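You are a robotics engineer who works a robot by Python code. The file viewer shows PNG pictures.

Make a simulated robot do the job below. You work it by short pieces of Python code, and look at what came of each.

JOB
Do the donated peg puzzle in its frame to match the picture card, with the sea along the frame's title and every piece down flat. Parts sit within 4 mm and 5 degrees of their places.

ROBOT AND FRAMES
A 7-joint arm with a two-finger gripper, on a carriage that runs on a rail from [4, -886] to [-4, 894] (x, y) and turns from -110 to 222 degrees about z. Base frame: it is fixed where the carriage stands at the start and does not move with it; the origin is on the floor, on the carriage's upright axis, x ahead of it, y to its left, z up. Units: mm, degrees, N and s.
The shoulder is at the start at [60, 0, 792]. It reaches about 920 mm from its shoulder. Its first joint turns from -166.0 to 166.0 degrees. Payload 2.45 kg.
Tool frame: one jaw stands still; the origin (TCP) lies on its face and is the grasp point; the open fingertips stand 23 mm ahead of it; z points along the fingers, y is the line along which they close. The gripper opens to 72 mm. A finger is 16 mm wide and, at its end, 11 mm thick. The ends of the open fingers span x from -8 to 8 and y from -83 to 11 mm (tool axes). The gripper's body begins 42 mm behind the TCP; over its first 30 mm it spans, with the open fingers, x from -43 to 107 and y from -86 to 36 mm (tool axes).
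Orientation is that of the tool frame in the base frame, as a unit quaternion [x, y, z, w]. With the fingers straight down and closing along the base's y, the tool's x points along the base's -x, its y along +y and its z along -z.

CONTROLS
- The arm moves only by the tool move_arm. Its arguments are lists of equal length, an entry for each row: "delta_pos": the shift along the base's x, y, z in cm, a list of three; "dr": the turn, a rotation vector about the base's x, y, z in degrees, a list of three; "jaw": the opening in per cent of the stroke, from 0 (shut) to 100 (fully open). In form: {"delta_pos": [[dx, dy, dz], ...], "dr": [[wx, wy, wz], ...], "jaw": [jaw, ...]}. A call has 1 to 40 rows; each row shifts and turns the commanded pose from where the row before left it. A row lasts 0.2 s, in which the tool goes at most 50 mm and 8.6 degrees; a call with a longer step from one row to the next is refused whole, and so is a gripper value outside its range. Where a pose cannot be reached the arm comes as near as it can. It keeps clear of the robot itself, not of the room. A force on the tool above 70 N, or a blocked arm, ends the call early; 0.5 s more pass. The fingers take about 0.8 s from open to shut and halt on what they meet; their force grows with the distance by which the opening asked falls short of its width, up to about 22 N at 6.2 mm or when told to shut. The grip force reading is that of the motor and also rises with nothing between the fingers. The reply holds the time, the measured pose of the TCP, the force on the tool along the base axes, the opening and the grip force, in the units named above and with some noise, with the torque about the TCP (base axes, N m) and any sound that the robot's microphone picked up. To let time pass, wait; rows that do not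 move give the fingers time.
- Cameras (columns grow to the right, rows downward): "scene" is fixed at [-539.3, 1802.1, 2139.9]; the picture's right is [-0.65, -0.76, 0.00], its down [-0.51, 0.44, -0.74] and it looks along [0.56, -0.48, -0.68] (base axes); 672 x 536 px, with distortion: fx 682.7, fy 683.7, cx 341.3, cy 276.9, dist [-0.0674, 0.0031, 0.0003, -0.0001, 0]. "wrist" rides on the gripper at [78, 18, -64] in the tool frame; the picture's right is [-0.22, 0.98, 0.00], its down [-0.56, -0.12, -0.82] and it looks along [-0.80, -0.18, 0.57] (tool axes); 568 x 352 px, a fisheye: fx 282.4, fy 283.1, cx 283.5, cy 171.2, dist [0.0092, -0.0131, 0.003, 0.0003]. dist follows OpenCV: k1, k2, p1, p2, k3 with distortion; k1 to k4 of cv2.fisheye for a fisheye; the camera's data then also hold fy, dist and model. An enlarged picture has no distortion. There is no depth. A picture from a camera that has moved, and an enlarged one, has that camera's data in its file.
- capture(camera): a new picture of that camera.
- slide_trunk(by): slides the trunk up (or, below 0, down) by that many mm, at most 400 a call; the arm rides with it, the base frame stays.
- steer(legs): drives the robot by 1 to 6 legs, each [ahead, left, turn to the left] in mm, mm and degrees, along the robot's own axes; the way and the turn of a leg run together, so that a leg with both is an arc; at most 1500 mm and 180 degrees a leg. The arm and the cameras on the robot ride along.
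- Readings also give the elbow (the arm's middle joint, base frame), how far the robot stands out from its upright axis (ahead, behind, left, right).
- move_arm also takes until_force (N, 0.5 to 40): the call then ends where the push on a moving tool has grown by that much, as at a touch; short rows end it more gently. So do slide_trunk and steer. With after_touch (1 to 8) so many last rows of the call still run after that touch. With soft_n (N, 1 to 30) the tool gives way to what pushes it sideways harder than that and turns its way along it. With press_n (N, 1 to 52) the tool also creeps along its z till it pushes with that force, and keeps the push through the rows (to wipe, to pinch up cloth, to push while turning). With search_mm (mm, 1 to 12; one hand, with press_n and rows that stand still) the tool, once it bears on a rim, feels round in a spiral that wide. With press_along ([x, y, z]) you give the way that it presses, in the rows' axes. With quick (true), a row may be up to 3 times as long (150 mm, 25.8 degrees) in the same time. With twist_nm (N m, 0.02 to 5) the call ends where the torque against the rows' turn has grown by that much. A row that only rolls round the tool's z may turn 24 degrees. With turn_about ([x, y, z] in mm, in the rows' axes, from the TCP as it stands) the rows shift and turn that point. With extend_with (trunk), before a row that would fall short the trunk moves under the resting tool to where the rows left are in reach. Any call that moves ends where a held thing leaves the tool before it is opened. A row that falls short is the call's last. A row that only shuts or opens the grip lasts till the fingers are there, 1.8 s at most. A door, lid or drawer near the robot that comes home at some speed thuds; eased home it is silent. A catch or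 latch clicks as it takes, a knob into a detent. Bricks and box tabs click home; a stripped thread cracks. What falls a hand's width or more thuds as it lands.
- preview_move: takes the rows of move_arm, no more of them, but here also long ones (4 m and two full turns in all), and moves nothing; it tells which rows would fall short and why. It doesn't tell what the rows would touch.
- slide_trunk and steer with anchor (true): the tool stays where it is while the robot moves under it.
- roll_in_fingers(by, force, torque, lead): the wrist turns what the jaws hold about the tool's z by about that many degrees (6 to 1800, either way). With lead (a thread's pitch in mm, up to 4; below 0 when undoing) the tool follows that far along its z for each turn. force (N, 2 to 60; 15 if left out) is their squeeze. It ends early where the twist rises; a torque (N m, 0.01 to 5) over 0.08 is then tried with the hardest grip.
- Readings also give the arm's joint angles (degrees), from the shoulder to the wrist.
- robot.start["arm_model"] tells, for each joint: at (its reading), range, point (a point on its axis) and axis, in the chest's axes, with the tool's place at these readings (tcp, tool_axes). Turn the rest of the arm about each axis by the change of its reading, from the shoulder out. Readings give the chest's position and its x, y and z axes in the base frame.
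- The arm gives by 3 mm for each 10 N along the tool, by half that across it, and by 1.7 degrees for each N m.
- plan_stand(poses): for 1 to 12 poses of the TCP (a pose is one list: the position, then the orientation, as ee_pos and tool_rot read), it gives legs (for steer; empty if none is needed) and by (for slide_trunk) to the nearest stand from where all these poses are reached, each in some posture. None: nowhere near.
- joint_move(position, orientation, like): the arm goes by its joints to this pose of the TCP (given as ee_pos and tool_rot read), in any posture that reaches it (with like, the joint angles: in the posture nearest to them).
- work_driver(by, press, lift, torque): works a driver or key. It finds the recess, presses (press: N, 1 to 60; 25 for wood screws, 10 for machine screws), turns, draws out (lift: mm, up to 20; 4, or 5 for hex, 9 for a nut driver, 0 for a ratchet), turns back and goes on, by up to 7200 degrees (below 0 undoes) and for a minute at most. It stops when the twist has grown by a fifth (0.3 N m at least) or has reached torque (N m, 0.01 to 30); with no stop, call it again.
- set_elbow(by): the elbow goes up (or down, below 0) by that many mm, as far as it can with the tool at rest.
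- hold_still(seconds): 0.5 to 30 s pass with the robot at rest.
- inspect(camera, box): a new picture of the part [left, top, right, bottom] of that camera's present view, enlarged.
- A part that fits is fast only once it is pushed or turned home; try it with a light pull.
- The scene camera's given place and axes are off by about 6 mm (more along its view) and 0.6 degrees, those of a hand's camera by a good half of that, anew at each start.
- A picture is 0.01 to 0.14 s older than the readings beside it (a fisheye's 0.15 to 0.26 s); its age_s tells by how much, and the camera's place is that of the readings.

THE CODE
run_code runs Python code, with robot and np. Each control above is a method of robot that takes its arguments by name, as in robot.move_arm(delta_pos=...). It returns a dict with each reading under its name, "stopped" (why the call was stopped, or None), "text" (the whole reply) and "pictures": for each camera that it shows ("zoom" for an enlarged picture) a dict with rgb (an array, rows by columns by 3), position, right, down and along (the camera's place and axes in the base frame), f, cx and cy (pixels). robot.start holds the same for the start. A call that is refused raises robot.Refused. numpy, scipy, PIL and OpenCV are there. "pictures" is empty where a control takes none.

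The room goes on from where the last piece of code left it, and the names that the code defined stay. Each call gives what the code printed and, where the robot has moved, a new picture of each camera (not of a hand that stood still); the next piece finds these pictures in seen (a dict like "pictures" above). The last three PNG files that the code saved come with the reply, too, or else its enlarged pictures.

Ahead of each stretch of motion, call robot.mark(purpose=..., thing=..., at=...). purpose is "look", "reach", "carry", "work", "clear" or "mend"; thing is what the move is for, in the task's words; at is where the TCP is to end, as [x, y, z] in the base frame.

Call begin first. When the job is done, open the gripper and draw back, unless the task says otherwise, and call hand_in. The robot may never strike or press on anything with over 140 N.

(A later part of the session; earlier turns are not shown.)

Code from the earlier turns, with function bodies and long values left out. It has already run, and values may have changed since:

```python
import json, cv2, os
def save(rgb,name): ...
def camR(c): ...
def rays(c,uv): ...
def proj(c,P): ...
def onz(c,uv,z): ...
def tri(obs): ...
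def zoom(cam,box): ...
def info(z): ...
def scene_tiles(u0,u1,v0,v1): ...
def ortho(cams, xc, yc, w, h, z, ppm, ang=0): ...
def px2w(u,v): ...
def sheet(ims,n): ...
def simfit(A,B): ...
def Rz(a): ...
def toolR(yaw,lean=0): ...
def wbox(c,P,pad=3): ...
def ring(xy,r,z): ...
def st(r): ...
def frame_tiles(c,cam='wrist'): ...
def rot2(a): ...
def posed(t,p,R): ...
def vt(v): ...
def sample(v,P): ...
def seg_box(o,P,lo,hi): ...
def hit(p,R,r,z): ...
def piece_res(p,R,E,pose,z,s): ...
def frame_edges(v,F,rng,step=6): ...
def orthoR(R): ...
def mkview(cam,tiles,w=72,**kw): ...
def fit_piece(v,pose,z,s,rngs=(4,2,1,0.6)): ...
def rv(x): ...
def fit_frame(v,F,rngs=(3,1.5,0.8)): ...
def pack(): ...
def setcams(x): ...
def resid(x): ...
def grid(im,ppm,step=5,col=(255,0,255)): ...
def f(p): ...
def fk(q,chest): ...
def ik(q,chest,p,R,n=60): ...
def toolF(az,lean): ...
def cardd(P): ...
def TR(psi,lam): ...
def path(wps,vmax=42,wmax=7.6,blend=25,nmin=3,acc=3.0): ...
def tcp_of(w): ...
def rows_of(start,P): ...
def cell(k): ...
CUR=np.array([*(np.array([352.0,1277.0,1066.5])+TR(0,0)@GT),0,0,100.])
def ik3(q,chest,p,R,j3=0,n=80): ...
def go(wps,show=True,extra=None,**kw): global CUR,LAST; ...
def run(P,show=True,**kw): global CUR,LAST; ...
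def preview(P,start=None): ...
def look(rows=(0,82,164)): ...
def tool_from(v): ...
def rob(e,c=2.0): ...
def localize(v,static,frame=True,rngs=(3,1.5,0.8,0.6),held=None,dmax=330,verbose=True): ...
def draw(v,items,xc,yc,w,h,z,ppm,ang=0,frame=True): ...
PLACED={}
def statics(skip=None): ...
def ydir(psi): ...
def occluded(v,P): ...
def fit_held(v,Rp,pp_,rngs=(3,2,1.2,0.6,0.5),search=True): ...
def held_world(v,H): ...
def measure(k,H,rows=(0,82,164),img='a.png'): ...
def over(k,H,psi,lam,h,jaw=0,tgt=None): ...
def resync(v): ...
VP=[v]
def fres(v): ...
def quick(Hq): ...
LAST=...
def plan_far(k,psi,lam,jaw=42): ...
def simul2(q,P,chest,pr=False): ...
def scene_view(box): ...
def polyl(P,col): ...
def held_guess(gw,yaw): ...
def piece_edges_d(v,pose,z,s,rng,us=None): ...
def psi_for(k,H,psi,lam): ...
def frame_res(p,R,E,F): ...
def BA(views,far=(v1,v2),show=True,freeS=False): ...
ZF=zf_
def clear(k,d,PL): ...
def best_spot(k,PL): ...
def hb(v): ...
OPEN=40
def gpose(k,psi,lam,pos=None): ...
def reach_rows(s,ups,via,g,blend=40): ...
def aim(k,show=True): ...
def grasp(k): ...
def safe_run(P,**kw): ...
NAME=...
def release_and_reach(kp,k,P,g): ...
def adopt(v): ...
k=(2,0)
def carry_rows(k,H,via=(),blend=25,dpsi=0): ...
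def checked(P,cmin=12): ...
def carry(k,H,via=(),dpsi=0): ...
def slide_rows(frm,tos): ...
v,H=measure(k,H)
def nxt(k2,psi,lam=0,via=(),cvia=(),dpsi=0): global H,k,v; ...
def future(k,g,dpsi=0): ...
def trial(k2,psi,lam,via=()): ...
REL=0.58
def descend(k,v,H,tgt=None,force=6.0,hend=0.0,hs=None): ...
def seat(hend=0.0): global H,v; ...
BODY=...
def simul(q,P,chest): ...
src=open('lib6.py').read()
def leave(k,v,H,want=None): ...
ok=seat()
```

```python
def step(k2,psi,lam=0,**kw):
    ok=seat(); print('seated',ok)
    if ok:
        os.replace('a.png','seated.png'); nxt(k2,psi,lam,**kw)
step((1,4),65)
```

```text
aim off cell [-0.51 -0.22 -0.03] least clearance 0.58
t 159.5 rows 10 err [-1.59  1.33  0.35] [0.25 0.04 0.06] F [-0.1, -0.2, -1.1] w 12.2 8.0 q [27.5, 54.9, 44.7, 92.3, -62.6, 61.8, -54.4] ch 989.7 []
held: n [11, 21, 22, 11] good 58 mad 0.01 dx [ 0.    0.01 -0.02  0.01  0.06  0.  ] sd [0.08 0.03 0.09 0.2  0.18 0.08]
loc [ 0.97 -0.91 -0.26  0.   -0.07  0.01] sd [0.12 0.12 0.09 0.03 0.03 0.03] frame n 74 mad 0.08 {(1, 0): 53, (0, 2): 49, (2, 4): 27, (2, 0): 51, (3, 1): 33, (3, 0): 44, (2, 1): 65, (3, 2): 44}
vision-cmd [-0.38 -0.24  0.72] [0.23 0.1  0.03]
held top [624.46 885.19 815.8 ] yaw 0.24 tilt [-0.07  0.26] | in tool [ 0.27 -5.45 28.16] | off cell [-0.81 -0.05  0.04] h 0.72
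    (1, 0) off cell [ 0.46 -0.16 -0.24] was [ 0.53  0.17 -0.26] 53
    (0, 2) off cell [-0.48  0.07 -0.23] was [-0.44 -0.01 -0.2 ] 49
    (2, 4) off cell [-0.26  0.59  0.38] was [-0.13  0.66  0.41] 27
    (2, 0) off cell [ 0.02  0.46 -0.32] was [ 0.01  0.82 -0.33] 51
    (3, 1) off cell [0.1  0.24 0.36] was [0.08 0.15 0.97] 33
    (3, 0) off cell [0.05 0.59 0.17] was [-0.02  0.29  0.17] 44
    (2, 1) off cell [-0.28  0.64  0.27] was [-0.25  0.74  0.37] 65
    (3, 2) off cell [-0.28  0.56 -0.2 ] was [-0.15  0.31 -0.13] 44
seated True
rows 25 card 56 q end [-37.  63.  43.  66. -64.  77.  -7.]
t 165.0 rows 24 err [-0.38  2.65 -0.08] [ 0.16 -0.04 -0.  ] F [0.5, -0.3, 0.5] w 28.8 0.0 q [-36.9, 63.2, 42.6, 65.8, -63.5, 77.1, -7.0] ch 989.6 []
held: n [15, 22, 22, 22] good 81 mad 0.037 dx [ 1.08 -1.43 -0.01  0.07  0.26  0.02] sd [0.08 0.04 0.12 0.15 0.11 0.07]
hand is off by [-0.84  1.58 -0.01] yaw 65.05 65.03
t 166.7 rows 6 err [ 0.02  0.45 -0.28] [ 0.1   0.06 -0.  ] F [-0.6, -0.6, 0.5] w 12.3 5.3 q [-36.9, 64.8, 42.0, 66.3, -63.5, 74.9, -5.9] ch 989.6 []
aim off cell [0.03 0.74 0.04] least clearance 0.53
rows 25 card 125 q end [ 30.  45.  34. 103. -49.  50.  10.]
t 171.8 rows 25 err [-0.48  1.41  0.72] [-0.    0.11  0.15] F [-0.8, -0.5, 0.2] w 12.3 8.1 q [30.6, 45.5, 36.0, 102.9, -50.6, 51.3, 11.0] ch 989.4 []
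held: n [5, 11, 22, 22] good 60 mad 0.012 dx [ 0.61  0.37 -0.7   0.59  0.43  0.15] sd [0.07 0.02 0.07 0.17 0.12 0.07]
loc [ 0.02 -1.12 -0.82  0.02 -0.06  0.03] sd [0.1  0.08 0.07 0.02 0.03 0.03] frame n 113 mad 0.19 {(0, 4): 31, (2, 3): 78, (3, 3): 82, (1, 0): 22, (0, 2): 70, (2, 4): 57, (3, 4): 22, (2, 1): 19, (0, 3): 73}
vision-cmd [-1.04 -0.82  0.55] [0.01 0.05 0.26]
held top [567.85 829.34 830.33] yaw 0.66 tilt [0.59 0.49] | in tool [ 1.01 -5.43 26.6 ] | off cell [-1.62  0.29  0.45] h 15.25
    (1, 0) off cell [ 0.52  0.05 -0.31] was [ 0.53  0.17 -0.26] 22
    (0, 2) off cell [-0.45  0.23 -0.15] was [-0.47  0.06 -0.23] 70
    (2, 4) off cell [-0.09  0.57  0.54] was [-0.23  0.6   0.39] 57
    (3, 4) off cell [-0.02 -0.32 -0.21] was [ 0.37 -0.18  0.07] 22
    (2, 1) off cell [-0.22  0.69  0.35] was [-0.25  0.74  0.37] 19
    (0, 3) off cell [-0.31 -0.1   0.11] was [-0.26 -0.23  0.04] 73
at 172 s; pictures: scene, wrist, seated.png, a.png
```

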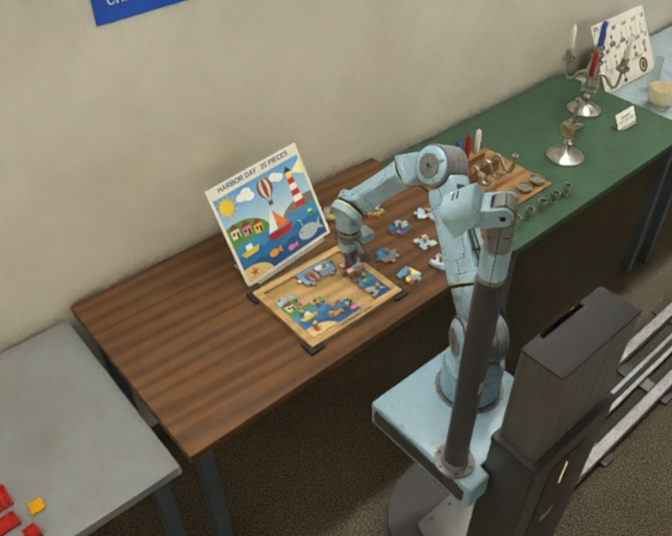

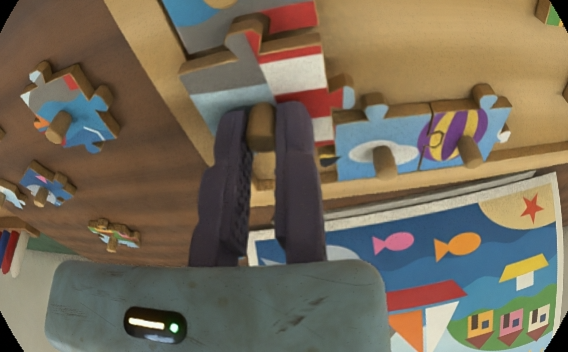

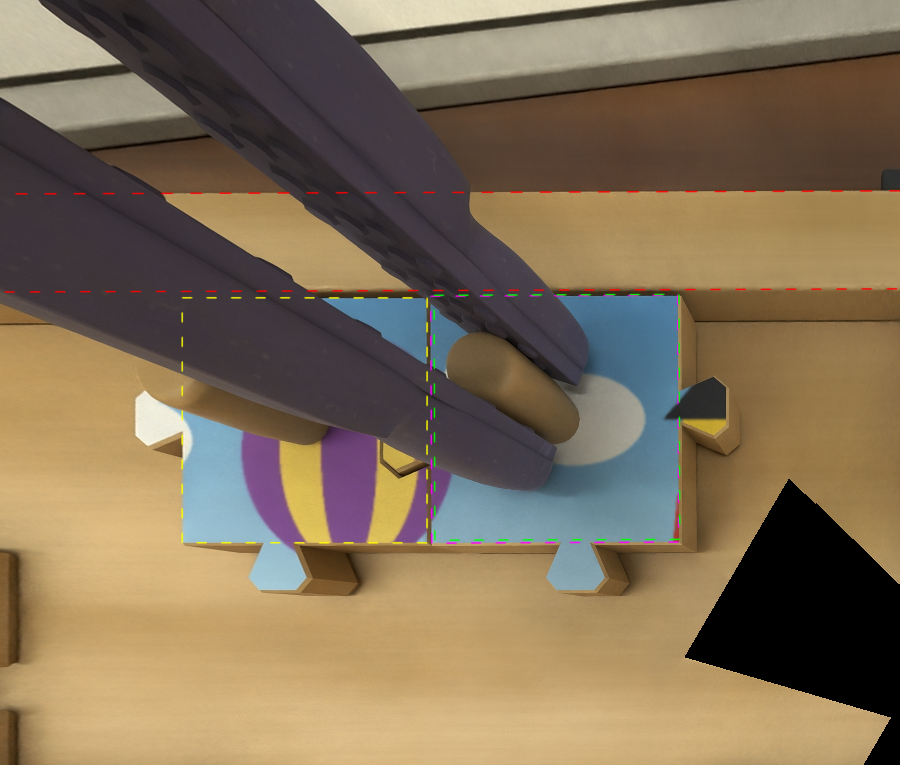

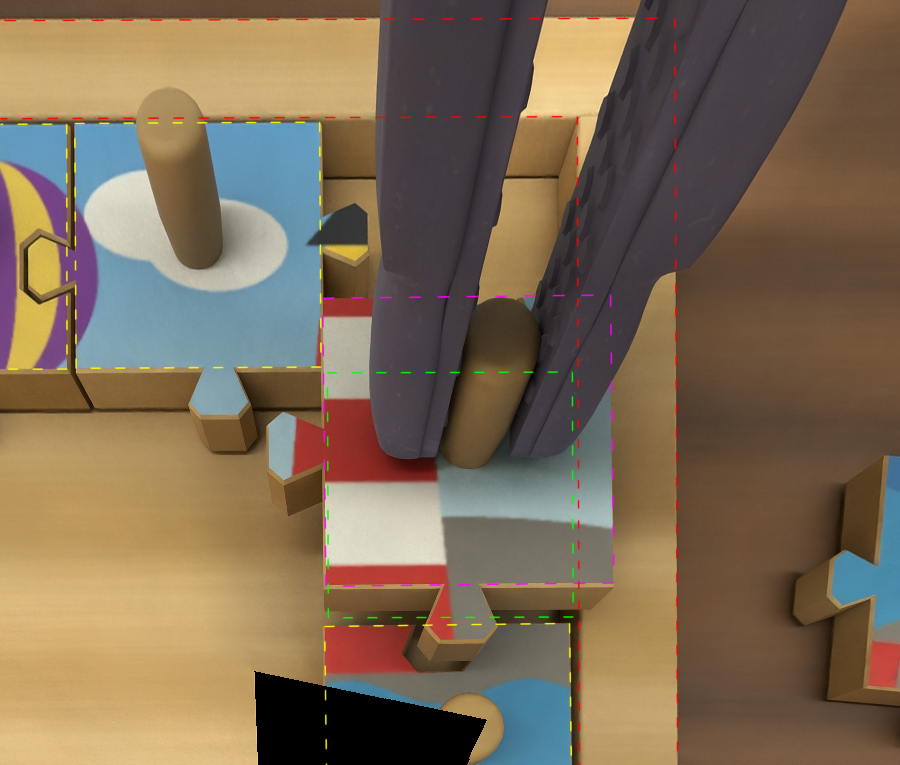

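```python
_clear0=clear
def clear(k,d,PL):
    out=list(_clear0(k,d,PL))
    def disp(o,r): return o[:2]+np.radians(o[2])*np.array([-r[1],r[0]])
    for sx in (-1,1):
        for sy in (-1,1):
            q=(k[0]-sx,k[1]-sy)
            if q in PL:
                s_=np.array([sx,sy]); out.append((0.6+(disp(PL[q]-cell(q),-28*s_)-disp(d,28*s_))*s_).max()+0.15)
    return np.array(out)
ok=seat(); print('seated',ok)
```

```text
aim off cell [-0.    0.93  0.43] least clearance 0.56
t 174.0 rows 10 err [-0.12  2.97  0.33] [0.   0.11 0.14] F [-1.3, 0.5, 1.1] w 12.3 7.5 q [29.6, 47.0, 34.7, 102.8, -51.1, 49.5, 12.8] ch 989.4 []
held: n [5, 11, 22, 22] good 60 mad 0.011 dx [-0.04 -0.02  0.04 -0.11 -0.06  0.02] sd [0.07 0.02 0.07 0.17 0.12 0.07]
loc [-0.4  -1.02 -0.08 -0.   -0.04  0.07] sd [0.1  0.07 0.06 0.01 0.02 0.03] frame n 110 mad 0.16 {(2, 3): 77, (3, 3): 84, (1, 0): 21, (0, 2): 70, (2, 4): 66, (3, 4): 22, (2, 1): 18, (0, 3): 84}
vision-cmd [-0.12  1.03  0.23] [-0.    0.06  0.24]
held top [569.4  830.51 815.26] yaw 0.21 tilt [0.48 0.44] | in tool [ 0.97 -5.45 26.64] | off cell [-0.07  1.46  0.  ] h 0.19
    (1, 0) off cell [ 0.55  0.11 -0.27] was [ 0.53  0.17 -0.26] 21
    (0, 2) off cell [-0.47  0.25 -0.15] was [-0.45  0.21 -0.15] 70
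    (2, 4) off cell [-0.03  0.7   0.66] was [-0.11  0.57  0.53] 66
    (3, 4) off cell [-0.1  -0.36 -0.14] was [ 0.08 -0.29 -0.03] 22
    (2, 1) off cell [-0.25  0.75  0.38] was [-0.23  0.71  0.36] 18
    (0, 3) off cell [-0.33 -0.09  0.11] was [-0.31 -0.12  0.1 ] 84
seated False
at 174 s; pictures: scene, wrist, a.png
```

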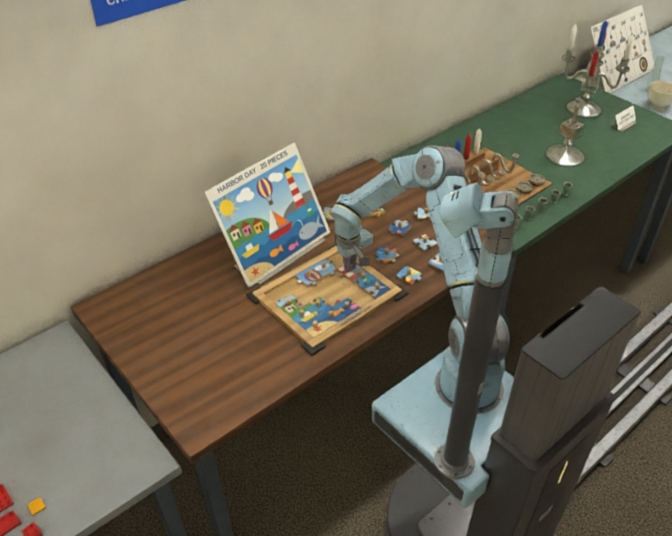

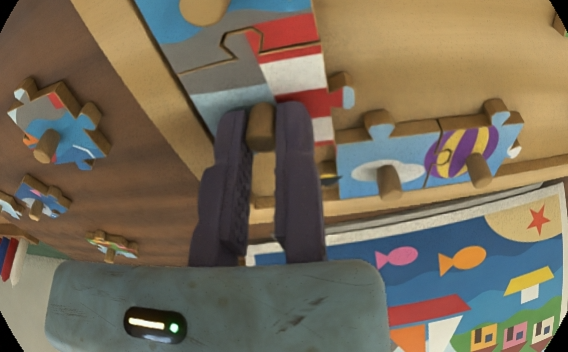

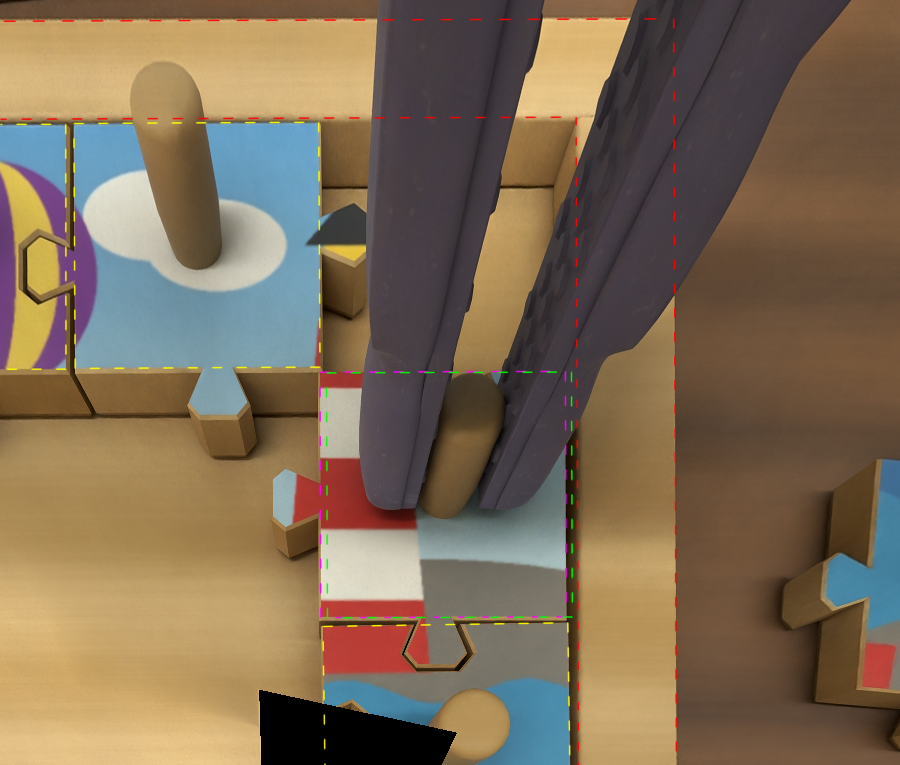

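```python
kp=k; s,ups=leave(kp,v,H)
robot.mark(purpose='clear',thing=NAME[kp],at=tcp_of(ups[-1])[0].tolist())
r=run([s],show=False); r=go(ups,blend=3)
k=(3,3); g=gpose(k,17,0)
robot.mark(purpose='reach',thing=NAME[k],at=tcp_of(g)[0].tolist())
before=np.array(LAST['ee_pos']); r=robot.steer(legs=[[1.1,-245,0]]); st(r); LAST=r
CH=np.array([-2.4,647,989.]); print(r['chest position'],r['chest axes'])
pr=np.array(r['ee_pos'])-before; print(pr)
CUR[:3]+=0.5*pr+0.5*np.array([1.1,-245,0]); CUR[2]=ups[-1][2]
pre=g+[0,0,20,0,0,0]
P=path([CUR,g+[0,0,52,0,0,0],pre],blend=25); P=np.r_[P,[P[-1]]*2]
r=safe_run(checked(P)); d=aim(k)
```

```text
trim [ 0.06 -0.75 -0.  ]
t 176.6 rows 5 err [1.62 1.39 0.08] [-0.11  0.   -0.2 ] F [0.7, -1.6, -0.4] w 24.7 0.1 q [30.9, 42.4, 36.9, 101.7, -48.2, 55.3, 8.2] ch 989.4 []
{'stopped': None, 'time': 178.5, 'ee_pos': [572.2, 591.9, 889.2], 'tool_rot': [0.005, 1.0, 0.0, 0.0], 'force': [-0.2, 0.1, -0.3], 'gripper_width': 24.7, 'joint angles': [30.9, 42.5, 36.9, 101.7, -48.2, 55.3, 8.2], 'elbow': [324.5, 511.2, 1264.8], 'robot x, y, heading': [-5.3, 643.1, -0.4], 'chest position': [-1.9, 643.8, 988.9]}
[-1.9, 643.8, 988.9] [[1.0, 0.0002, 0.0], [-0.0002, 1.0, -0.0001], [0.0, 0.0001, 1.0]]
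[   0.1 -247.2   -0.7]
rows 9 card 176 q end [ 29.  51.  38.  91. -54.  59. -10.]
t 180.4 rows 9 err [0.71 0.22 0.02] [-0.16  0.32 -0.32] F [-0.2, -0.2, 0.8] w 27.9 0.0 q [28.4, 51.1, 36.8, 91.0, -53.0, 59.6, -10.3] ch 988.4 []
held: n [17, 22, 22, 22] good 83 mad 0.011 dx [-1.67  2.63 -0.68 -0.06 -0.17  0.43] sd [0.08 0.03 0.11 0.13 0.1  0.07]
hand is off by [-0.83 -3.   -0.68] yaw 17.31 16.88
at 180 s; pictures: scene, wrist, a.png
```

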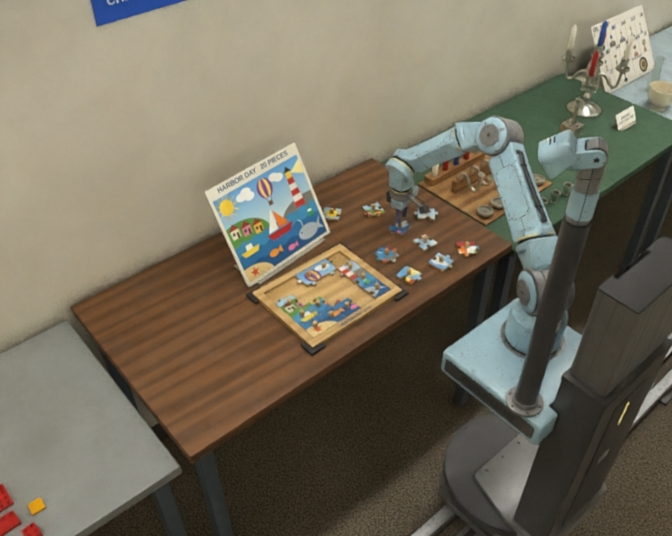

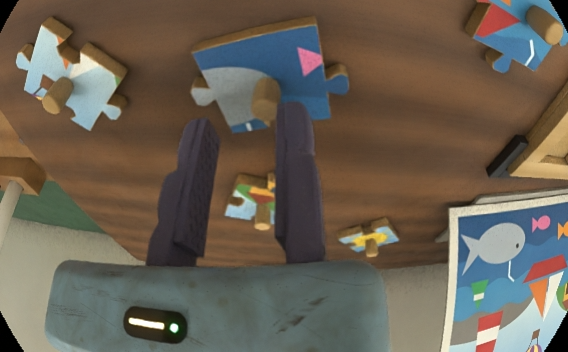

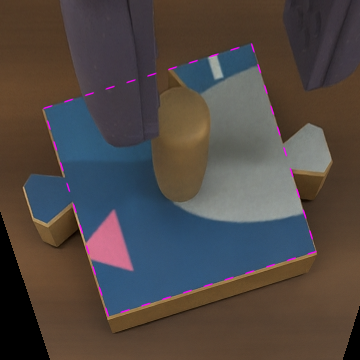

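```python
CH=np.array([-2.2,644.5,989.])
H=grasp(k); v,H=carry(k,H)
```

```text
t 182.4 rows 6 err [2.71 1.52 0.62] [-0.15  0.21 -0.32] F [-0.8, 0.3, 0.3] w 12.0 7.1 q [27.5, 52.8, 35.7, 91.1, -53.4, 57.3, -8.5] ch 988.4 []
aim off cell [-0.12  0.16  0.25] least clearance 0.48
rows 19 card 160 q end [ -7.  41.  34. 113. -49.  44.  53.]
t 186.3 rows 19 err [ 1.57  2.69 -0.88] [-0.    0.23 -0.03] F [-0.5, -0.3, -0.8] w 12.0 7.2 q [-6.5, 41.3, 34.9, 112.1, -48.7, 44.7, 53.1] ch 988.7 []
held: n [5, 6, 22, 22] good 55 mad 0.005 dx [ 0.08  0.3   0.06  0.03 -0.21  0.04] sd [0.08 0.02 0.09 0.17 0.13 0.07]
loc [-1.19 -0.72  0.09  0.03 -0.05  0.03] sd [0.06 0.13 0.08 0.02 0.02 0.03] frame n 133 mad 0.07 {(0, 4): 77, (2, 3): 66, (1, 0): 43, (0, 2): 43, (2, 4): 29, (2, 0): 62, (3, 4): 33, (3, 1): 66, (3, 0): 43, (2, 1): 62, (3, 2): 56, (0, 3): 18, (1, 4): 14}
vision-cmd [ 0.16  0.51 -0.16] [0.02 0.21 0.01]
held top [457.13 885.63 828.86] yaw 0.5 tilt [0.04 0.  ] | in tool [ 0.48 -5.5  27.36] | off cell [-0.14  0.98  0.3 ] h 13.79
    (1, 0) off cell [ 0.43  0.04 -0.1 ] was [ 0.53  0.17 -0.26] 43
    (0, 2) off cell [-0.6   0.06 -0.22] was [-0.47  0.25 -0.15] 43
    (2, 4) off cell [0.03 0.79 0.61] was [-0.04  0.69  0.66] 29
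    (2, 0) off cell [-0.06  0.66 -0.3 ] was [ 0.01  0.82 -0.33] 62
    (3, 4) off cell [ 0.01 -0.29  0.06] was [-0.06 -0.34 -0.07] 33
    (3, 1) off cell [0.05 0.46 0.35] was [0.08 0.15 0.97] 66
    (3, 0) off cell [-0.12  0.05  0.15] was [-0.02  0.29  0.17] 43
    (2, 1) off cell [-0.26  0.72  0.4 ] was [-0.24  0.73  0.37] 62
    (3, 2) off cell [-0.17  0.63 -0.2 ] was [-0.26  0.48 -0.18] 56
    (0, 3) off cell [-0.44 -0.28  0.33] was [-0.33 -0.09  0.11] 18
    (1, 4) off cell [ 0.23  0.26 -0.1 ] was [-0.01  0.13  0.  ] 14
at 186 s; pictures: scene, wrist, a.png
```

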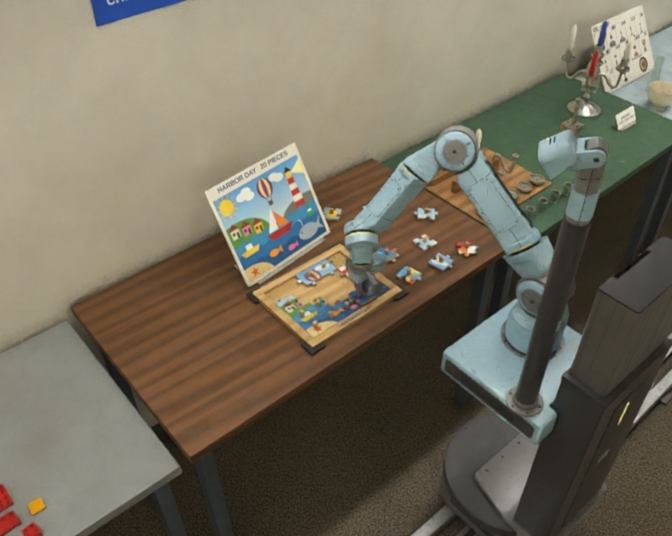

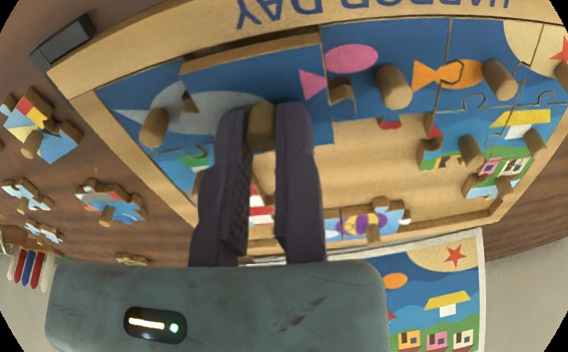

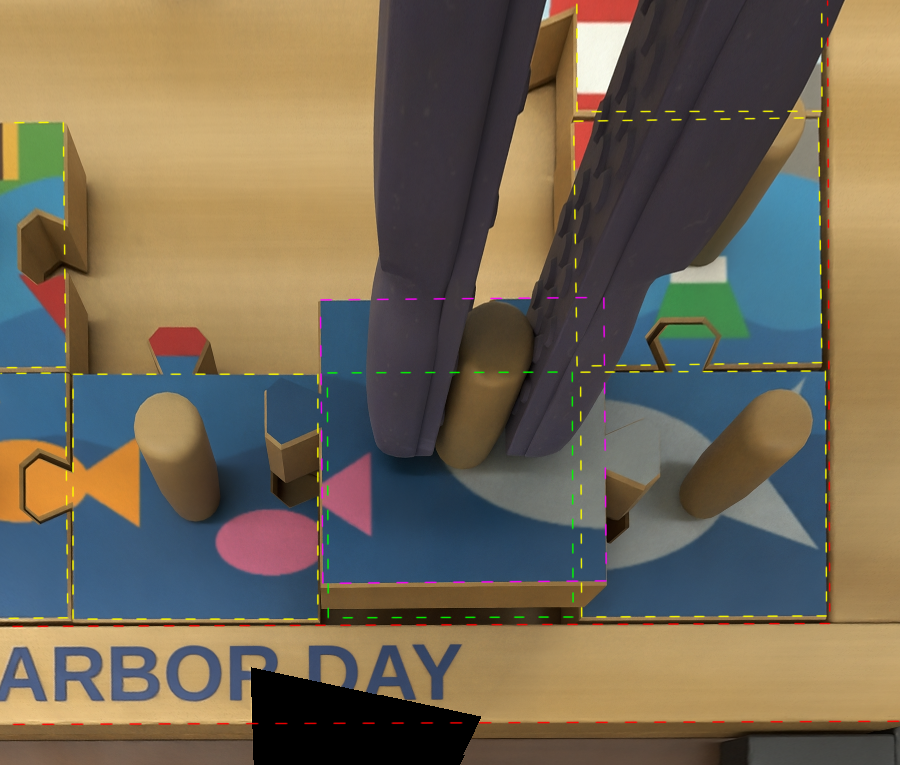

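```python
def seat(hend=0.0):
    global v,H
    adopt(v); tgt=best_spot(k,PLACED)
    r=descend(k,v,H,tgt,hend=hend)
    v,H=measure(k,H); VP.append(v)
    c,a,t,R=held_world(v,H)
    return r['stopped'] is None and abs(c[2]-ZF)<1.0 and abs(np.r_[c[:2],a]-cell(k)).max()<1.7 and abs(t).max()<1.2
step((2,3),-88,dpsi=360)
```

```text
aim off cell [-0.1   0.25  0.23] least clearance 0.45
t 188.5 rows 10 err [ 0.38  0.9  -0.53] [-0.11  0.11 -0.3 ] F [-0.5, -0.2, 0.2] w 12.0 7.4 q [-7.4, 42.5, 33.5, 112.4, -49.4, 42.7, 55.1] ch 988.7 []
held: n [5, 11, 22, 17] good 55 mad 0.005 dx [-0.01 -0.    0.04 -0.    0.05  0.01] sd [0.07 0.03 0.07 0.18 0.12 0.08]
loc [-0.4  -0.51  0.95  0.05  0.02 -0.01] sd [0.06 0.12 0.06 0.01 0.02 0.03] frame n 116 mad 0.1 {(0, 4): 70, (2, 3): 66, (1, 0): 27, (2, 4): 21, (2, 0): 39, (3, 4): 44, (3, 1): 66, (3, 0): 38, (2, 1): 55, (3, 2): 83, (1, 4): 10}
vision-cmd [ 0.14 -0.08  0.6 ] [ 0.    0.22 -0.2 ]
held top [457.35 885.01 815.63] yaw 0.0 tilt [0.02 0.07] | in tool [ 0.47 -5.5  27.4 ] | off cell [ 0.08  0.36 -0.2 ] h 0.56
    (1, 0) off cell [ 0.59  0.07 -0.2 ] was [ 0.53  0.17 -0.26] 27
    (2, 4) off cell [0.04 0.82 0.51] was [0.03 0.79 0.62] 21
    (2, 0) off cell [-0.05  0.76 -0.38] was [ 0.01  0.82 -0.33] 39
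    (3, 4) off cell [ 0.03 -0.33 -0.02] was [ 0.01 -0.29  0.05] 44
    (3, 1) off cell [0.06 0.62 0.29] was [0.05 0.43 0.39] 66
    (3, 0) off cell [-0.12  0.12  0.18] was [-0.1   0.14  0.16] 38
    (2, 1) off cell [-0.16  0.86  0.31] was [-0.26  0.72  0.4 ] 55
    (3, 2) off cell [-0.16  0.77 -0.25] was [-0.18  0.61 -0.2 ] 83
    (1, 4) off cell [ 0.12  0.37 -0.13] was [-0.01  0.13  0.  ] 10
seated True
rows 21 card 157 q end [  5.  40.  16. 105. -28.  43.  98.]
t 193.2 rows 20 err [ 1.42  1.32 -0.08] [ 0.24 -0.08 -0.22] F [-0.7, -0.1, -0.1] w 28.7 0.1 q [5.3, 40.6, 16.6, 104.5, -28.8, 43.4, 98.5] ch 988.4 []
held: n [22, 22, 22, 11] good 76 mad 0.019 dx [-0.98 -0.95 -0.55  0.12 -0.02  0.2 ] sd [0.08 0.04 0.12 0.12 0.18 0.07]
hand is off by [ 0.91  1.01 -0.55] yaw 175.09 174.9
t 195.0 rows 6 err [0.12 1.32 0.72] [ 0.16  0.   -0.22] F [-0.3, 0.4, 0.4] w 11.9 5.2 q [4.7, 42.5, 15.6, 105.0, -28.7, 40.5, 99.8] ch 988.4 []
aim off cell [0.04 0.52 0.46] least clearance 0.16
rows 32 card 156 q end [  5.  51.  51. 104. -68.  60. -43.]
t 201.7 rows 32 err [-0.31  0.3  -1.58] [-0.08 -0.09 -0.35] F [-0.5, 0.6, 0.6] w 11.9 8.5 q [4.8, 50.9, 50.3, 104.2, -66.8, 59.2, -42.7] ch 987.9 []
held: n [10, 22, 22, 2] good 56 mad 0.008 dx [-0.54  0.29 -0.17  0.09  0.13  0.02] sd [0.07 0.03 0.07 0.15 0.18 0.08]
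loc [-0.34 -0.69  0.74  0.05  0.02  0.03] sd [0.09 0.1  0.05 0.02 0.02 0.02] frame n 174 mad 0.09 {(1, 0): 10, (0, 2): 64, (2, 4): 55, (2, 0): 15, (3, 4): 61, (3, 1): 54, (3, 0): 22, (2, 1): 8, (3, 2): 63, (0, 3): 72, (1, 4): 88, (3, 3): 50}
vision-cmd [-0.81 -0.99 -0.39] [-0.07 -0.15 -0.37]
held top [512.22 884.82 828.87] yaw 0.31 tilt [ 0.02 -0.02] | in tool [-0.14 -5.51 27.13] | off cell [-1.05 -0.03  0.11] h 13.79
    (1, 0) off cell [ 0.44  0.17 -0.23] was [ 0.53  0.17 -0.26] 10
    (0, 2) off cell [-0.55  0.24 -0.21] was [-0.47  0.25 -0.15] 64
    (2, 4) off cell [-0.14  0.85  0.65] was [0.04 0.82 0.52] 55
    (2, 0) off cell [ 0.03  0.72 -0.39] was [ 0.01  0.82 -0.33] 15
    (3, 4) off cell [-0.29 -0.24  0.02] was [ 0.03 -0.32 -0.01] 61
    (3, 1) off cell [-0.1   0.54  0.18] was [0.06 0.6  0.3 ] 54
    (3, 0) off cell [-0.19 -0.08  0.16] was [-0.12  0.13  0.17] 22
    (2, 1) off cell [-0.23  0.83  0.31] was [-0.17  0.85  0.31] 8
    (3, 2) off cell [-0.44  0.76 -0.3 ] was [-0.16  0.76 -0.25] 63
    (0, 3) off cell [-0.28 -0.08  0.34] was [-0.33 -0.09  0.11] 72
    (1, 4) off cell [ 0.46  0.4  -0.23] was [-0.01  0.13  0.  ] 88
    (3, 3) off cell [-0.49 -0.18 -0.2 ] was [ 0.08 -0.22 -0.2 ] 50
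at 202 s; pictures: scene, wrist, seated.png, a.png
```

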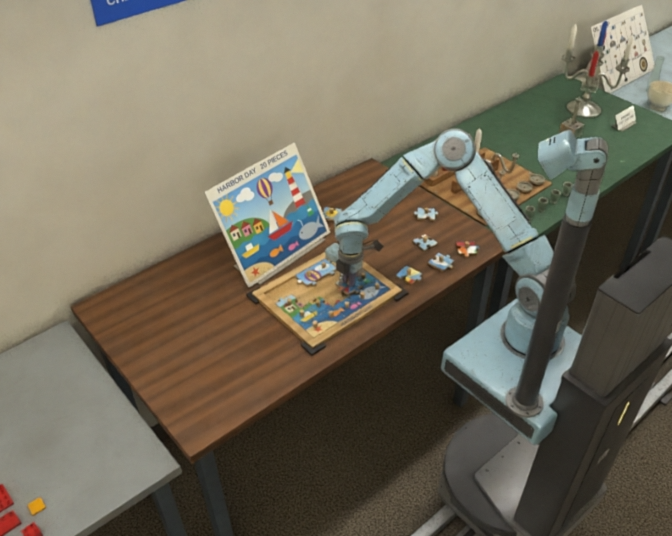

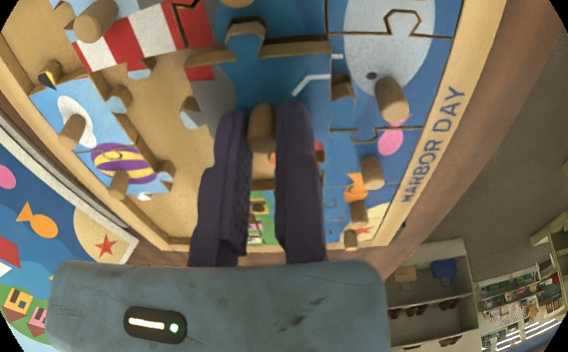

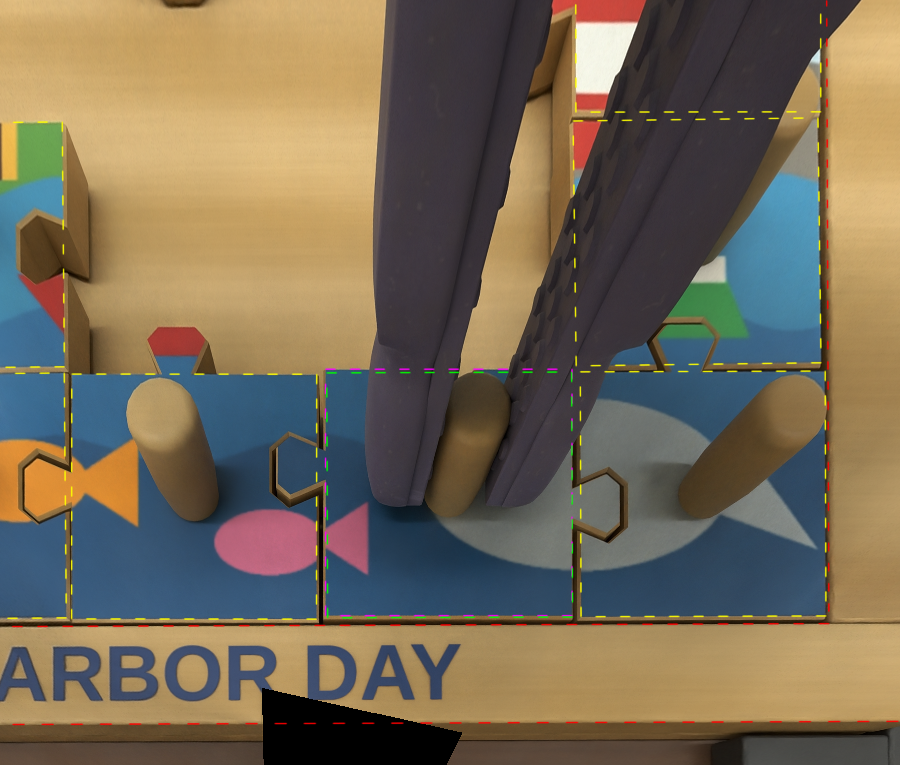

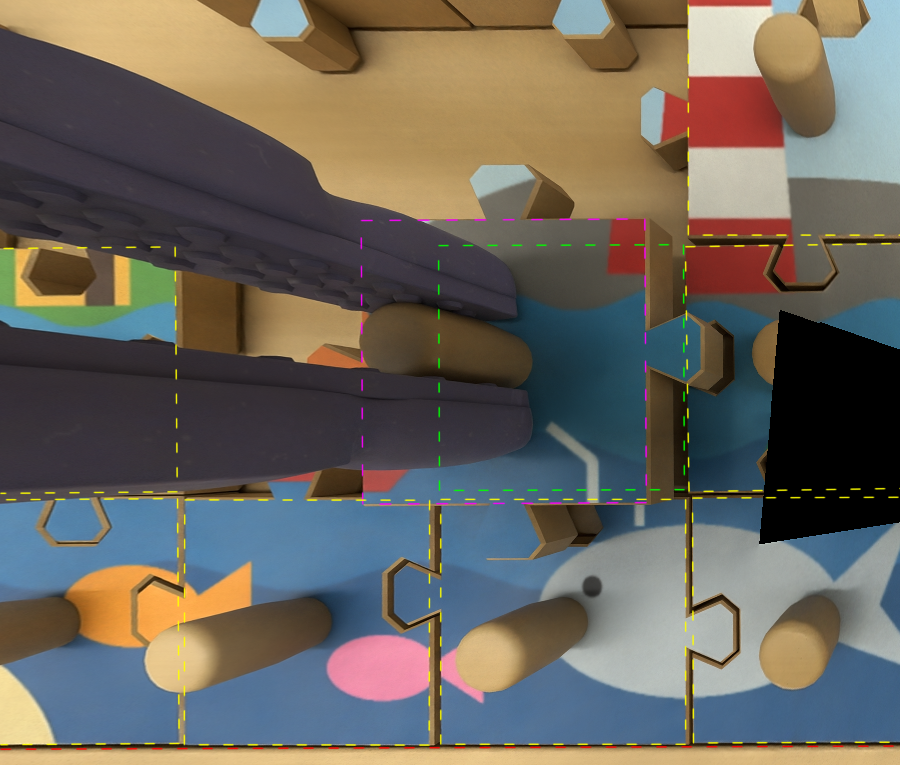

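```python
ok=seat(); print('seated',ok)
```

```text
aim off cell [-0.38  0.57  0.63] least clearance 0.17
t 203.9 rows 10 err [0.06 1.55 1.59] [-0.08 -0.09 -0.24] F [-0.9, 0.3, -1.1] w 11.9 8.5 q [4.8, 52.7, 50.3, 104.2, -68.7, 58.7, -41.1] ch 988.3 []
held: n [10, 22, 16, 2] good 50 mad 0.008 dx [ 0.   -0.01  0.01 -0.12 -0.07 -0.08] sd [0.07 0.03 0.08 0.14 0.19 0.09]
loc [-0.06 -0.98 -0.82  0.1   0.02 -0.09] sd [0.09 0.11 0.04 0.02 0.01 0.03] frame n 137 mad 0.15 {(0, 2): 60, (2, 4): 61, (3, 4): 70, (3, 1): 28, (2, 1): 12, (3, 2): 76, (0, 3): 71, (1, 4): 85, (3, 3): 81}
vision-cmd [ 0.89 -0.42  0.94] [-0.08 -0.08 -0.33]
held top [513.73 884.32 816.02] yaw 0.17 tilt [-0.11 -0.01] | in tool [-0.14 -5.52 27.14] | off cell [ 0.46 -0.53 -0.03] h 0.94
    (0, 2) off cell [-0.57  0.4  -0.25] was [-0.55  0.24 -0.21] 60
    (2, 4) off cell [ 0.61 -0.2   0.31] was [-0.13  0.84  0.65] 61
    (3, 4) off cell [-0.38  0.02 -0.02] was [-0.27 -0.25  0.01] 70
    (3, 1) off cell [-0.12  0.71  0.31] was [0.06 0.6  0.3 ] 28
    (2, 1) off cell [-0.29  0.99  0.35] was [-0.17  0.85  0.31] 12
    (3, 2) off cell [-0.37  0.96 -0.21] was [-0.43  0.76 -0.3 ] 76
    (0, 3) off cell [-0.34  0.07  0.3 ] was [-0.29 -0.08  0.33] 71
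    (1, 4) off cell [ 0.42  0.56 -0.2 ] was [ 0.43  0.37 -0.22] 85
    (3, 3) off cell [-0.39 -0.35 -0.47] was [-0.47 -0.18 -0.2 ] 81
seated True
at 204 s; pictures: scene, wrist, a.png
```

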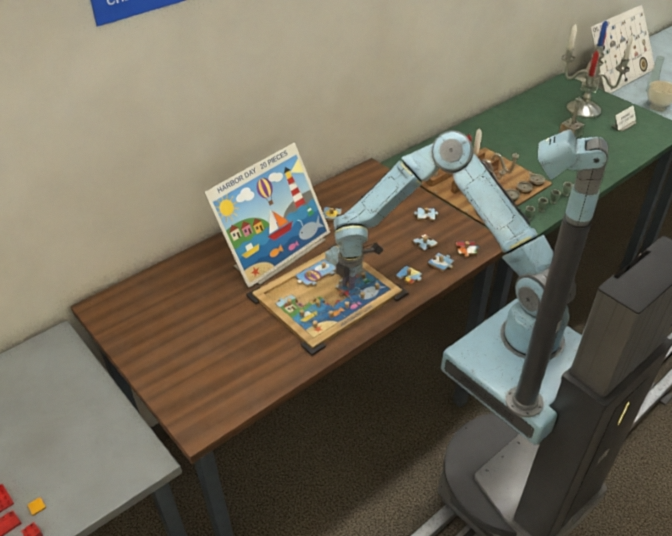

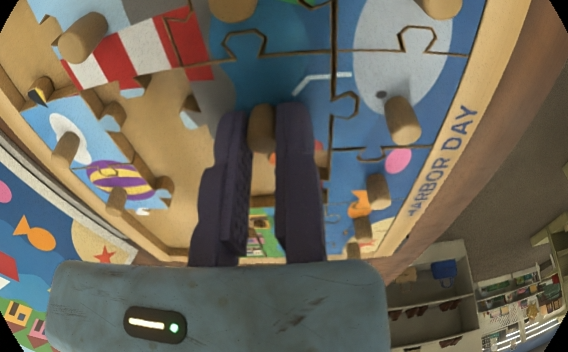

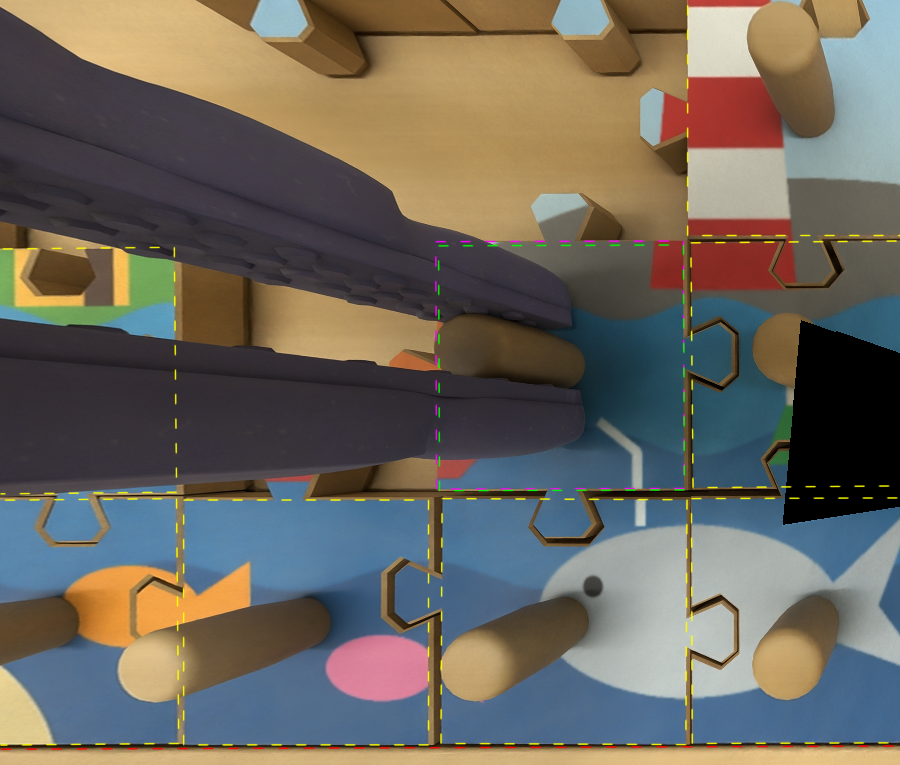

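```python
_leave=leave
WANT={(2,3):[-0.15,0.25,0]}
def leave(k,v,H): return _leave(k,v,H,want=cell(k)+np.array(WANT.get(k,[0,0,0])))
nxt((2,2),85)
```

```text
trim [-1.    0.6   0.03]
rows 21 card 154 q end [ 62.  40.  51. 130. -67.  42. -64.]
t 209.5 rows 20 err [-1.25  1.43 -0.08] [-0.01 -0.32 -0.19] F [0.5, 0.6, 0.5] w 29.0 0.0 q [61.2, 39.1, 50.1, 130.4, -66.7, 41.4, -63.7] ch 989.0 []
held: n [11, 9, 22, 22] good 62 mad 0.016 dx [-0.12 -0.59 -0.1   0.25 -0.05  0.1 ] sd [0.07 0.05 0.11 0.13 0.19 0.09]
hand is off by [-0.6  -0.07 -0.1 ] yaw 141.76 141.66
t 211.9 rows 6 err [0.25 2.23 0.12] [-0.01 -0.32 -0.27] F [1.2, 0.1, -0.3] w 11.8 8.4 q [59.2, 41.5, 47.5, 130.6, -70.9, 39.5, -59.1] ch 989.1 []
aim off cell [-0.03  0.6  -0.06] least clearance 0.38
rows 28 card 166 q end [-18.  46.  23.  95. -37.  51.  95.]
t 217.6 rows 28 err [ 0.89  2.19 -0.08] [-0.05 -0.1  -0.52] F [0.9, -0.7, -0.6] w 11.8 7.6 q [-18.1, 46.0, 23.2, 94.7, -37.6, 51.6, 95.8] ch 988.8 []
held: n [11, 0, 22, 22] good 54 mad 0.006 dx [-1.06  0.36 -0.42  0.06 -0.14  0.29] sd [0.07 0.04 0.17 0.48 0.17 0.07]
loc [-0.32 -0.29 -0.41 -0.09  0.09 -0.03] sd [0.09 0.1  0.05 0.02 0.02 0.03] frame n 157 mad 0.09 {(0, 4): 59, (1, 0): 43, (0, 2): 72, (2, 4): 21, (2, 0): 17, (3, 4): 80, (3, 1): 45, (2, 1): 40, (3, 2): 56, (0, 3): 65, (1, 4): 24, (3, 3): 74, (2, 3): 15}
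vision-cmd [-0.18  1.41 -0.59] [-0.04 -0.1  -0.43]
held top [513.77 942.19 828.91] yaw 0.0 tilt [ 0.02 -0.24] | in tool [-0.66 -5.44 26.88] | off cell [ 0.7   1.34 -0.2 ] h 13.83
    (1, 0) off cell [ 0.45  0.35 -0.27] was [ 0.53  0.17 -0.26] 43
    (0, 2) off cell [-0.5  0.3 -0.2] was [-0.57  0.37 -0.25] 72
    (2, 4) off cell [ 0.54 -0.23  0.23] was [ 0.57 -0.07  0.32] 21
    (2, 0) off cell [-0.03  1.   -0.25] was [ 0.01  0.82 -0.33] 17
    (3, 4) off cell [-0.3  -0.08 -0.02] was [-0.38 -0.02 -0.02] 80
    (3, 1) off cell [-0.09  0.75  0.23] was [0.06 0.6  0.3 ] 45
    (2, 1) off cell [-0.35  0.99  0.33] was [-0.17  0.85  0.31] 40
    (3, 2) off cell [-0.36  0.85 -0.2 ] was [-0.38  0.93 -0.21] 56
    (0, 3) off cell [-0.35 -0.02  0.34] was [-0.34  0.05  0.3 ] 65
    (1, 4) off cell [ 0.34  0.54 -0.18] was [ 0.42  0.54 -0.2 ] 24
    (3, 3) off cell [-0.3  -0.52 -0.39] was [-0.4  -0.33 -0.46] 74
    (2, 3) off cell [ 0.18  0.02 -0.02] was [ 0.03  0.14 -0.  ] 15
at 218 s; pictures: scene, wrist, a.png
```

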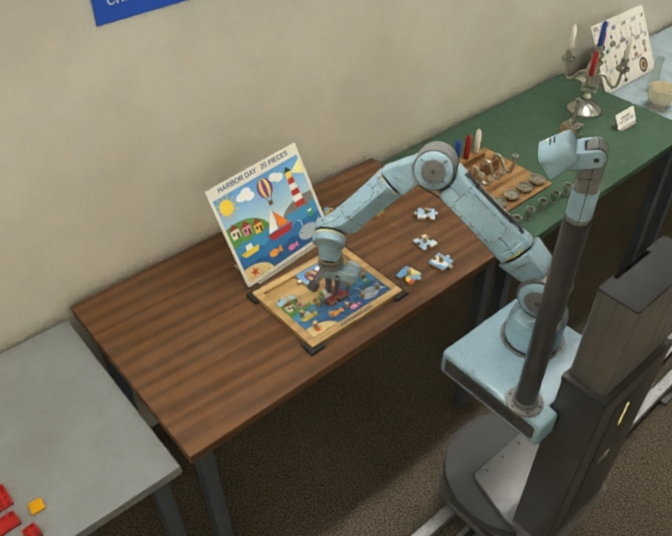

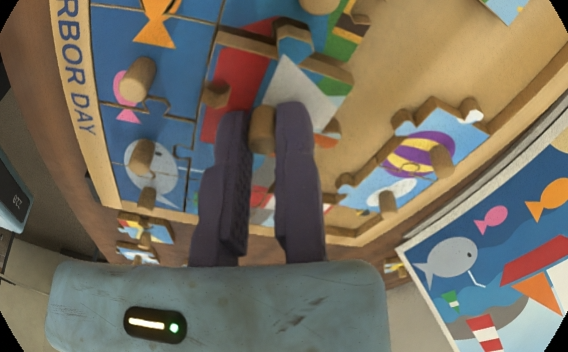

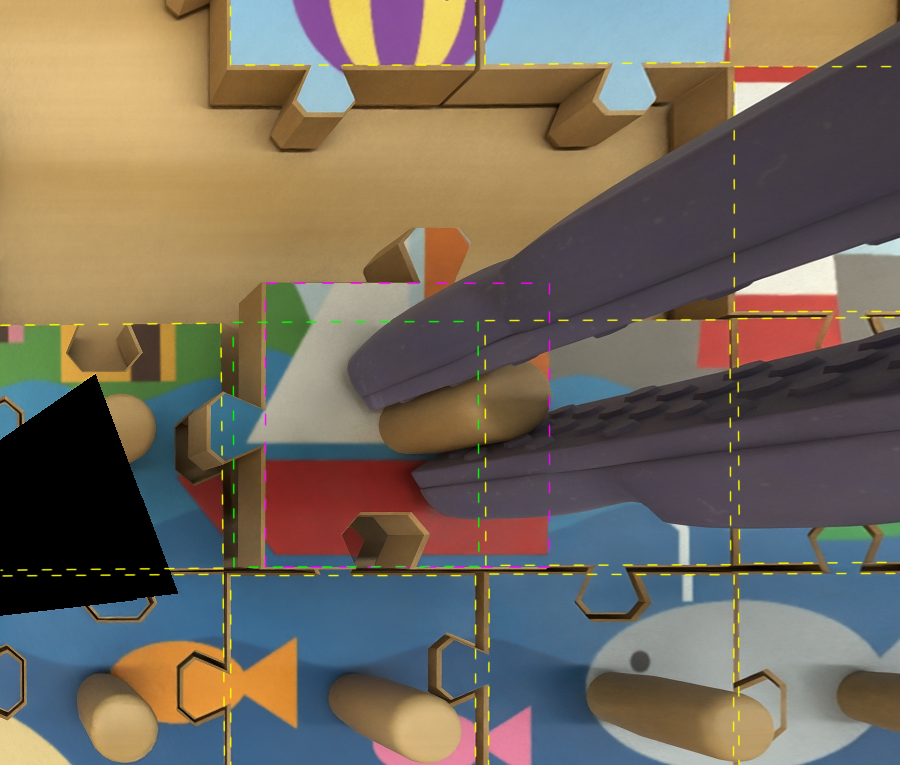

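```python
step((1,3),5)
```

```text
aim off cell [-0.01  0.65  0.16] least clearance 0.37
t 219.8 rows 10 err [-0.69  0.33  0.85] [-0.05 -0.1  -0.05] F [0.2, 0.4, -1.1] w 11.8 7.9 q [-18.4, 47.1, 22.6, 95.2, -37.7, 49.6, 96.4] ch 988.8 []
held: n [11, 1, 13, 22] good 46 mad 0.007 dx [-0.01  0.    0.09  0.14 -0.05  0.01] sd [0.07 0.04 0.08 0.17 0.19 0.09]
loc [ 0.22  0.98 -0.98 -0.01  0.01  0.  ] sd [0.09 0.1  0.04 0.02 0.01 0.03] frame n 137 mad 0.08 {(0, 4): 37, (1, 0): 42, (0, 2): 73, (2, 4): 22, (2, 0): 19, (3, 4): 80, (3, 1): 47, (2, 1): 51, (3, 2): 82, (0, 3): 63, (1, 4): 18, (3, 3): 78, (2, 3): 27}
vision-cmd [-0.45  0.35  0.52] [-0.04 -0.12 -0.1 ]
held top [513.03 941.45 815.5 ] yaw 0.55 tilt [ 0.16 -0.3 ] | in tool [-0.66 -5.43 26.97] | off cell [-0.04  0.6   0.34] h 0.43
    (1, 0) off cell [ 0.46  0.37 -0.26] was [ 0.46  0.33 -0.26] 42
    (0, 2) off cell [-0.48  0.29 -0.15] was [-0.5  0.3 -0.2] 73
    (2, 4) off cell [ 0.53 -0.24  0.28] was [ 0.57 -0.07  0.32] 22
    (2, 0) off cell [-0.04  1.02 -0.27] was [-0.02  0.95 -0.3 ] 19
    (3, 4) off cell [-0.3  -0.11 -0.  ] was [-0.38 -0.02 -0.02] 80
    (3, 1) off cell [-0.07  0.74  0.21] was [-0.08  0.73  0.23] 47
    (2, 1) off cell [-0.54  1.13  0.13] was [-0.34  0.97  0.33] 51
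    (3, 2) off cell [-0.44  0.84  0.07] was [-0.36  0.86 -0.2 ] 82
    (0, 3) off cell [-0.33 -0.02  0.35] was [-0.34  0.05  0.3 ] 63
    (1, 4) off cell [ 0.38  0.47 -0.05] was [ 0.42  0.54 -0.2 ] 18
    (3, 3) off cell [-0.32 -0.54 -0.33] was [-0.3  -0.5  -0.39] 78
    (2, 3) off cell [-0.09  0.2   0.38] was [ 0.16  0.06 -0.01] 27
seated True
rows 20 card 165 q end [ 34.  41.  36. 114. -50.  44.  10.]
t 224.3 rows 19 err [ 0.12 -0.52 -1.38] [ 0.1   0.23 -0.07] F [0.2, 0.1, 0.0] w 28.7 0.0 q [33.7, 41.0, 35.3, 113.1, -49.1, 44.2, 9.3] ch 988.7 []
held: n [22, 13, 21, 22] good 72 mad 0.014 dx [-0.23  2.84 -0.68 -0.12  0.14  0.07] sd [0.07 0.04 0.1  0.11 0.15 0.07]
hand is off by [ 0.02 -2.85 -0.68] yaw 85.05 84.98
t 226.1 rows 6 err [ 1.02  2.38 -0.48] [ 0.11  0.12 -0.07] F [-0.7, 0.1, 0.2] w 12.0 5.7 q [32.5, 43.0, 34.0, 113.7, -51.0, 41.6, 12.7] ch 989.3 []
aim off cell [-0.07  0.37  0.1 ] least clearance 0.24
rows 21 card 118 q end [-14.  47.  18.  90. -32.  53. 105.]
t 230.4 rows 21 err [0.92 1.94 0.92] [ 0.26 -0.22 -0.12] F [0.1, -0.1, 0.2] w 12.0 7.9 q [-14.4, 47.3, 17.2, 89.5, -31.6, 53.2, 104.5] ch 988.9 []
held: n [22, 1, 11, 22] good 56 mad 0.005 dx [-0.34  0.19 -0.21  0.05  0.35  0.03] sd [0.06 0.03 0.07 0.17 0.18 0.08]
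loc [-0.27  1.03 -0.72 -0.11 -0.   -0.02] sd [0.1  0.1  0.05 0.02 0.02 0.03] frame n 144 mad 0.09 {(0, 4): 46, (0, 2): 73, (2, 4): 37, (3, 4): 62, (3, 1): 19, (2, 1): 41, (3, 2): 65, (0, 3): 56, (3, 3): 71, (2, 3): 44, (2, 2): 88}
vision-cmd [0.51 2.22 0.03] [ 0.14 -0.18 -0.23]
held top [570.05 887.43 829.29] yaw 0.11 tilt [0.2  0.17] | in tool [ 0.06 -5.61 27.09] | off cell [ 0.77  2.38 -0.1 ] h 14.21
    (0, 2) off cell [-0.44  0.23 -0.21] was [-0.48  0.29 -0.15] 73
    (2, 4) off cell [ 0.68 -0.34  0.32] was [ 0.57 -0.07  0.32] 37
    (3, 4) off cell [-0.22 -0.12 -0.04] was [-0.38 -0.02 -0.02] 62
    (3, 1) off cell [0.   0.72 0.25] was [-0.07  0.74  0.21] 19
    (2, 1) off cell [-0.52  1.13  0.1 ] was [-0.53  1.11  0.13] 41
    (3, 2) off cell [-0.35  0.76  0.11] was [-0.44  0.84  0.07] 65
    (0, 3) off cell [-0.18 -0.12  0.32] was [-0.34  0.05  0.3 ] 56
    (3, 3) off cell [-0.25 -0.53 -0.39] was [-0.32 -0.54 -0.33] 71
    (2, 3) off cell [-0.03  0.17  0.44] was [-0.08  0.18  0.36] 44
    (2, 2) off cell [-0.72  0.42  0.32] was [-0.52  0.28  0.34] 88
at 230 s; pictures: scene, wrist, seated.png, a.png
```

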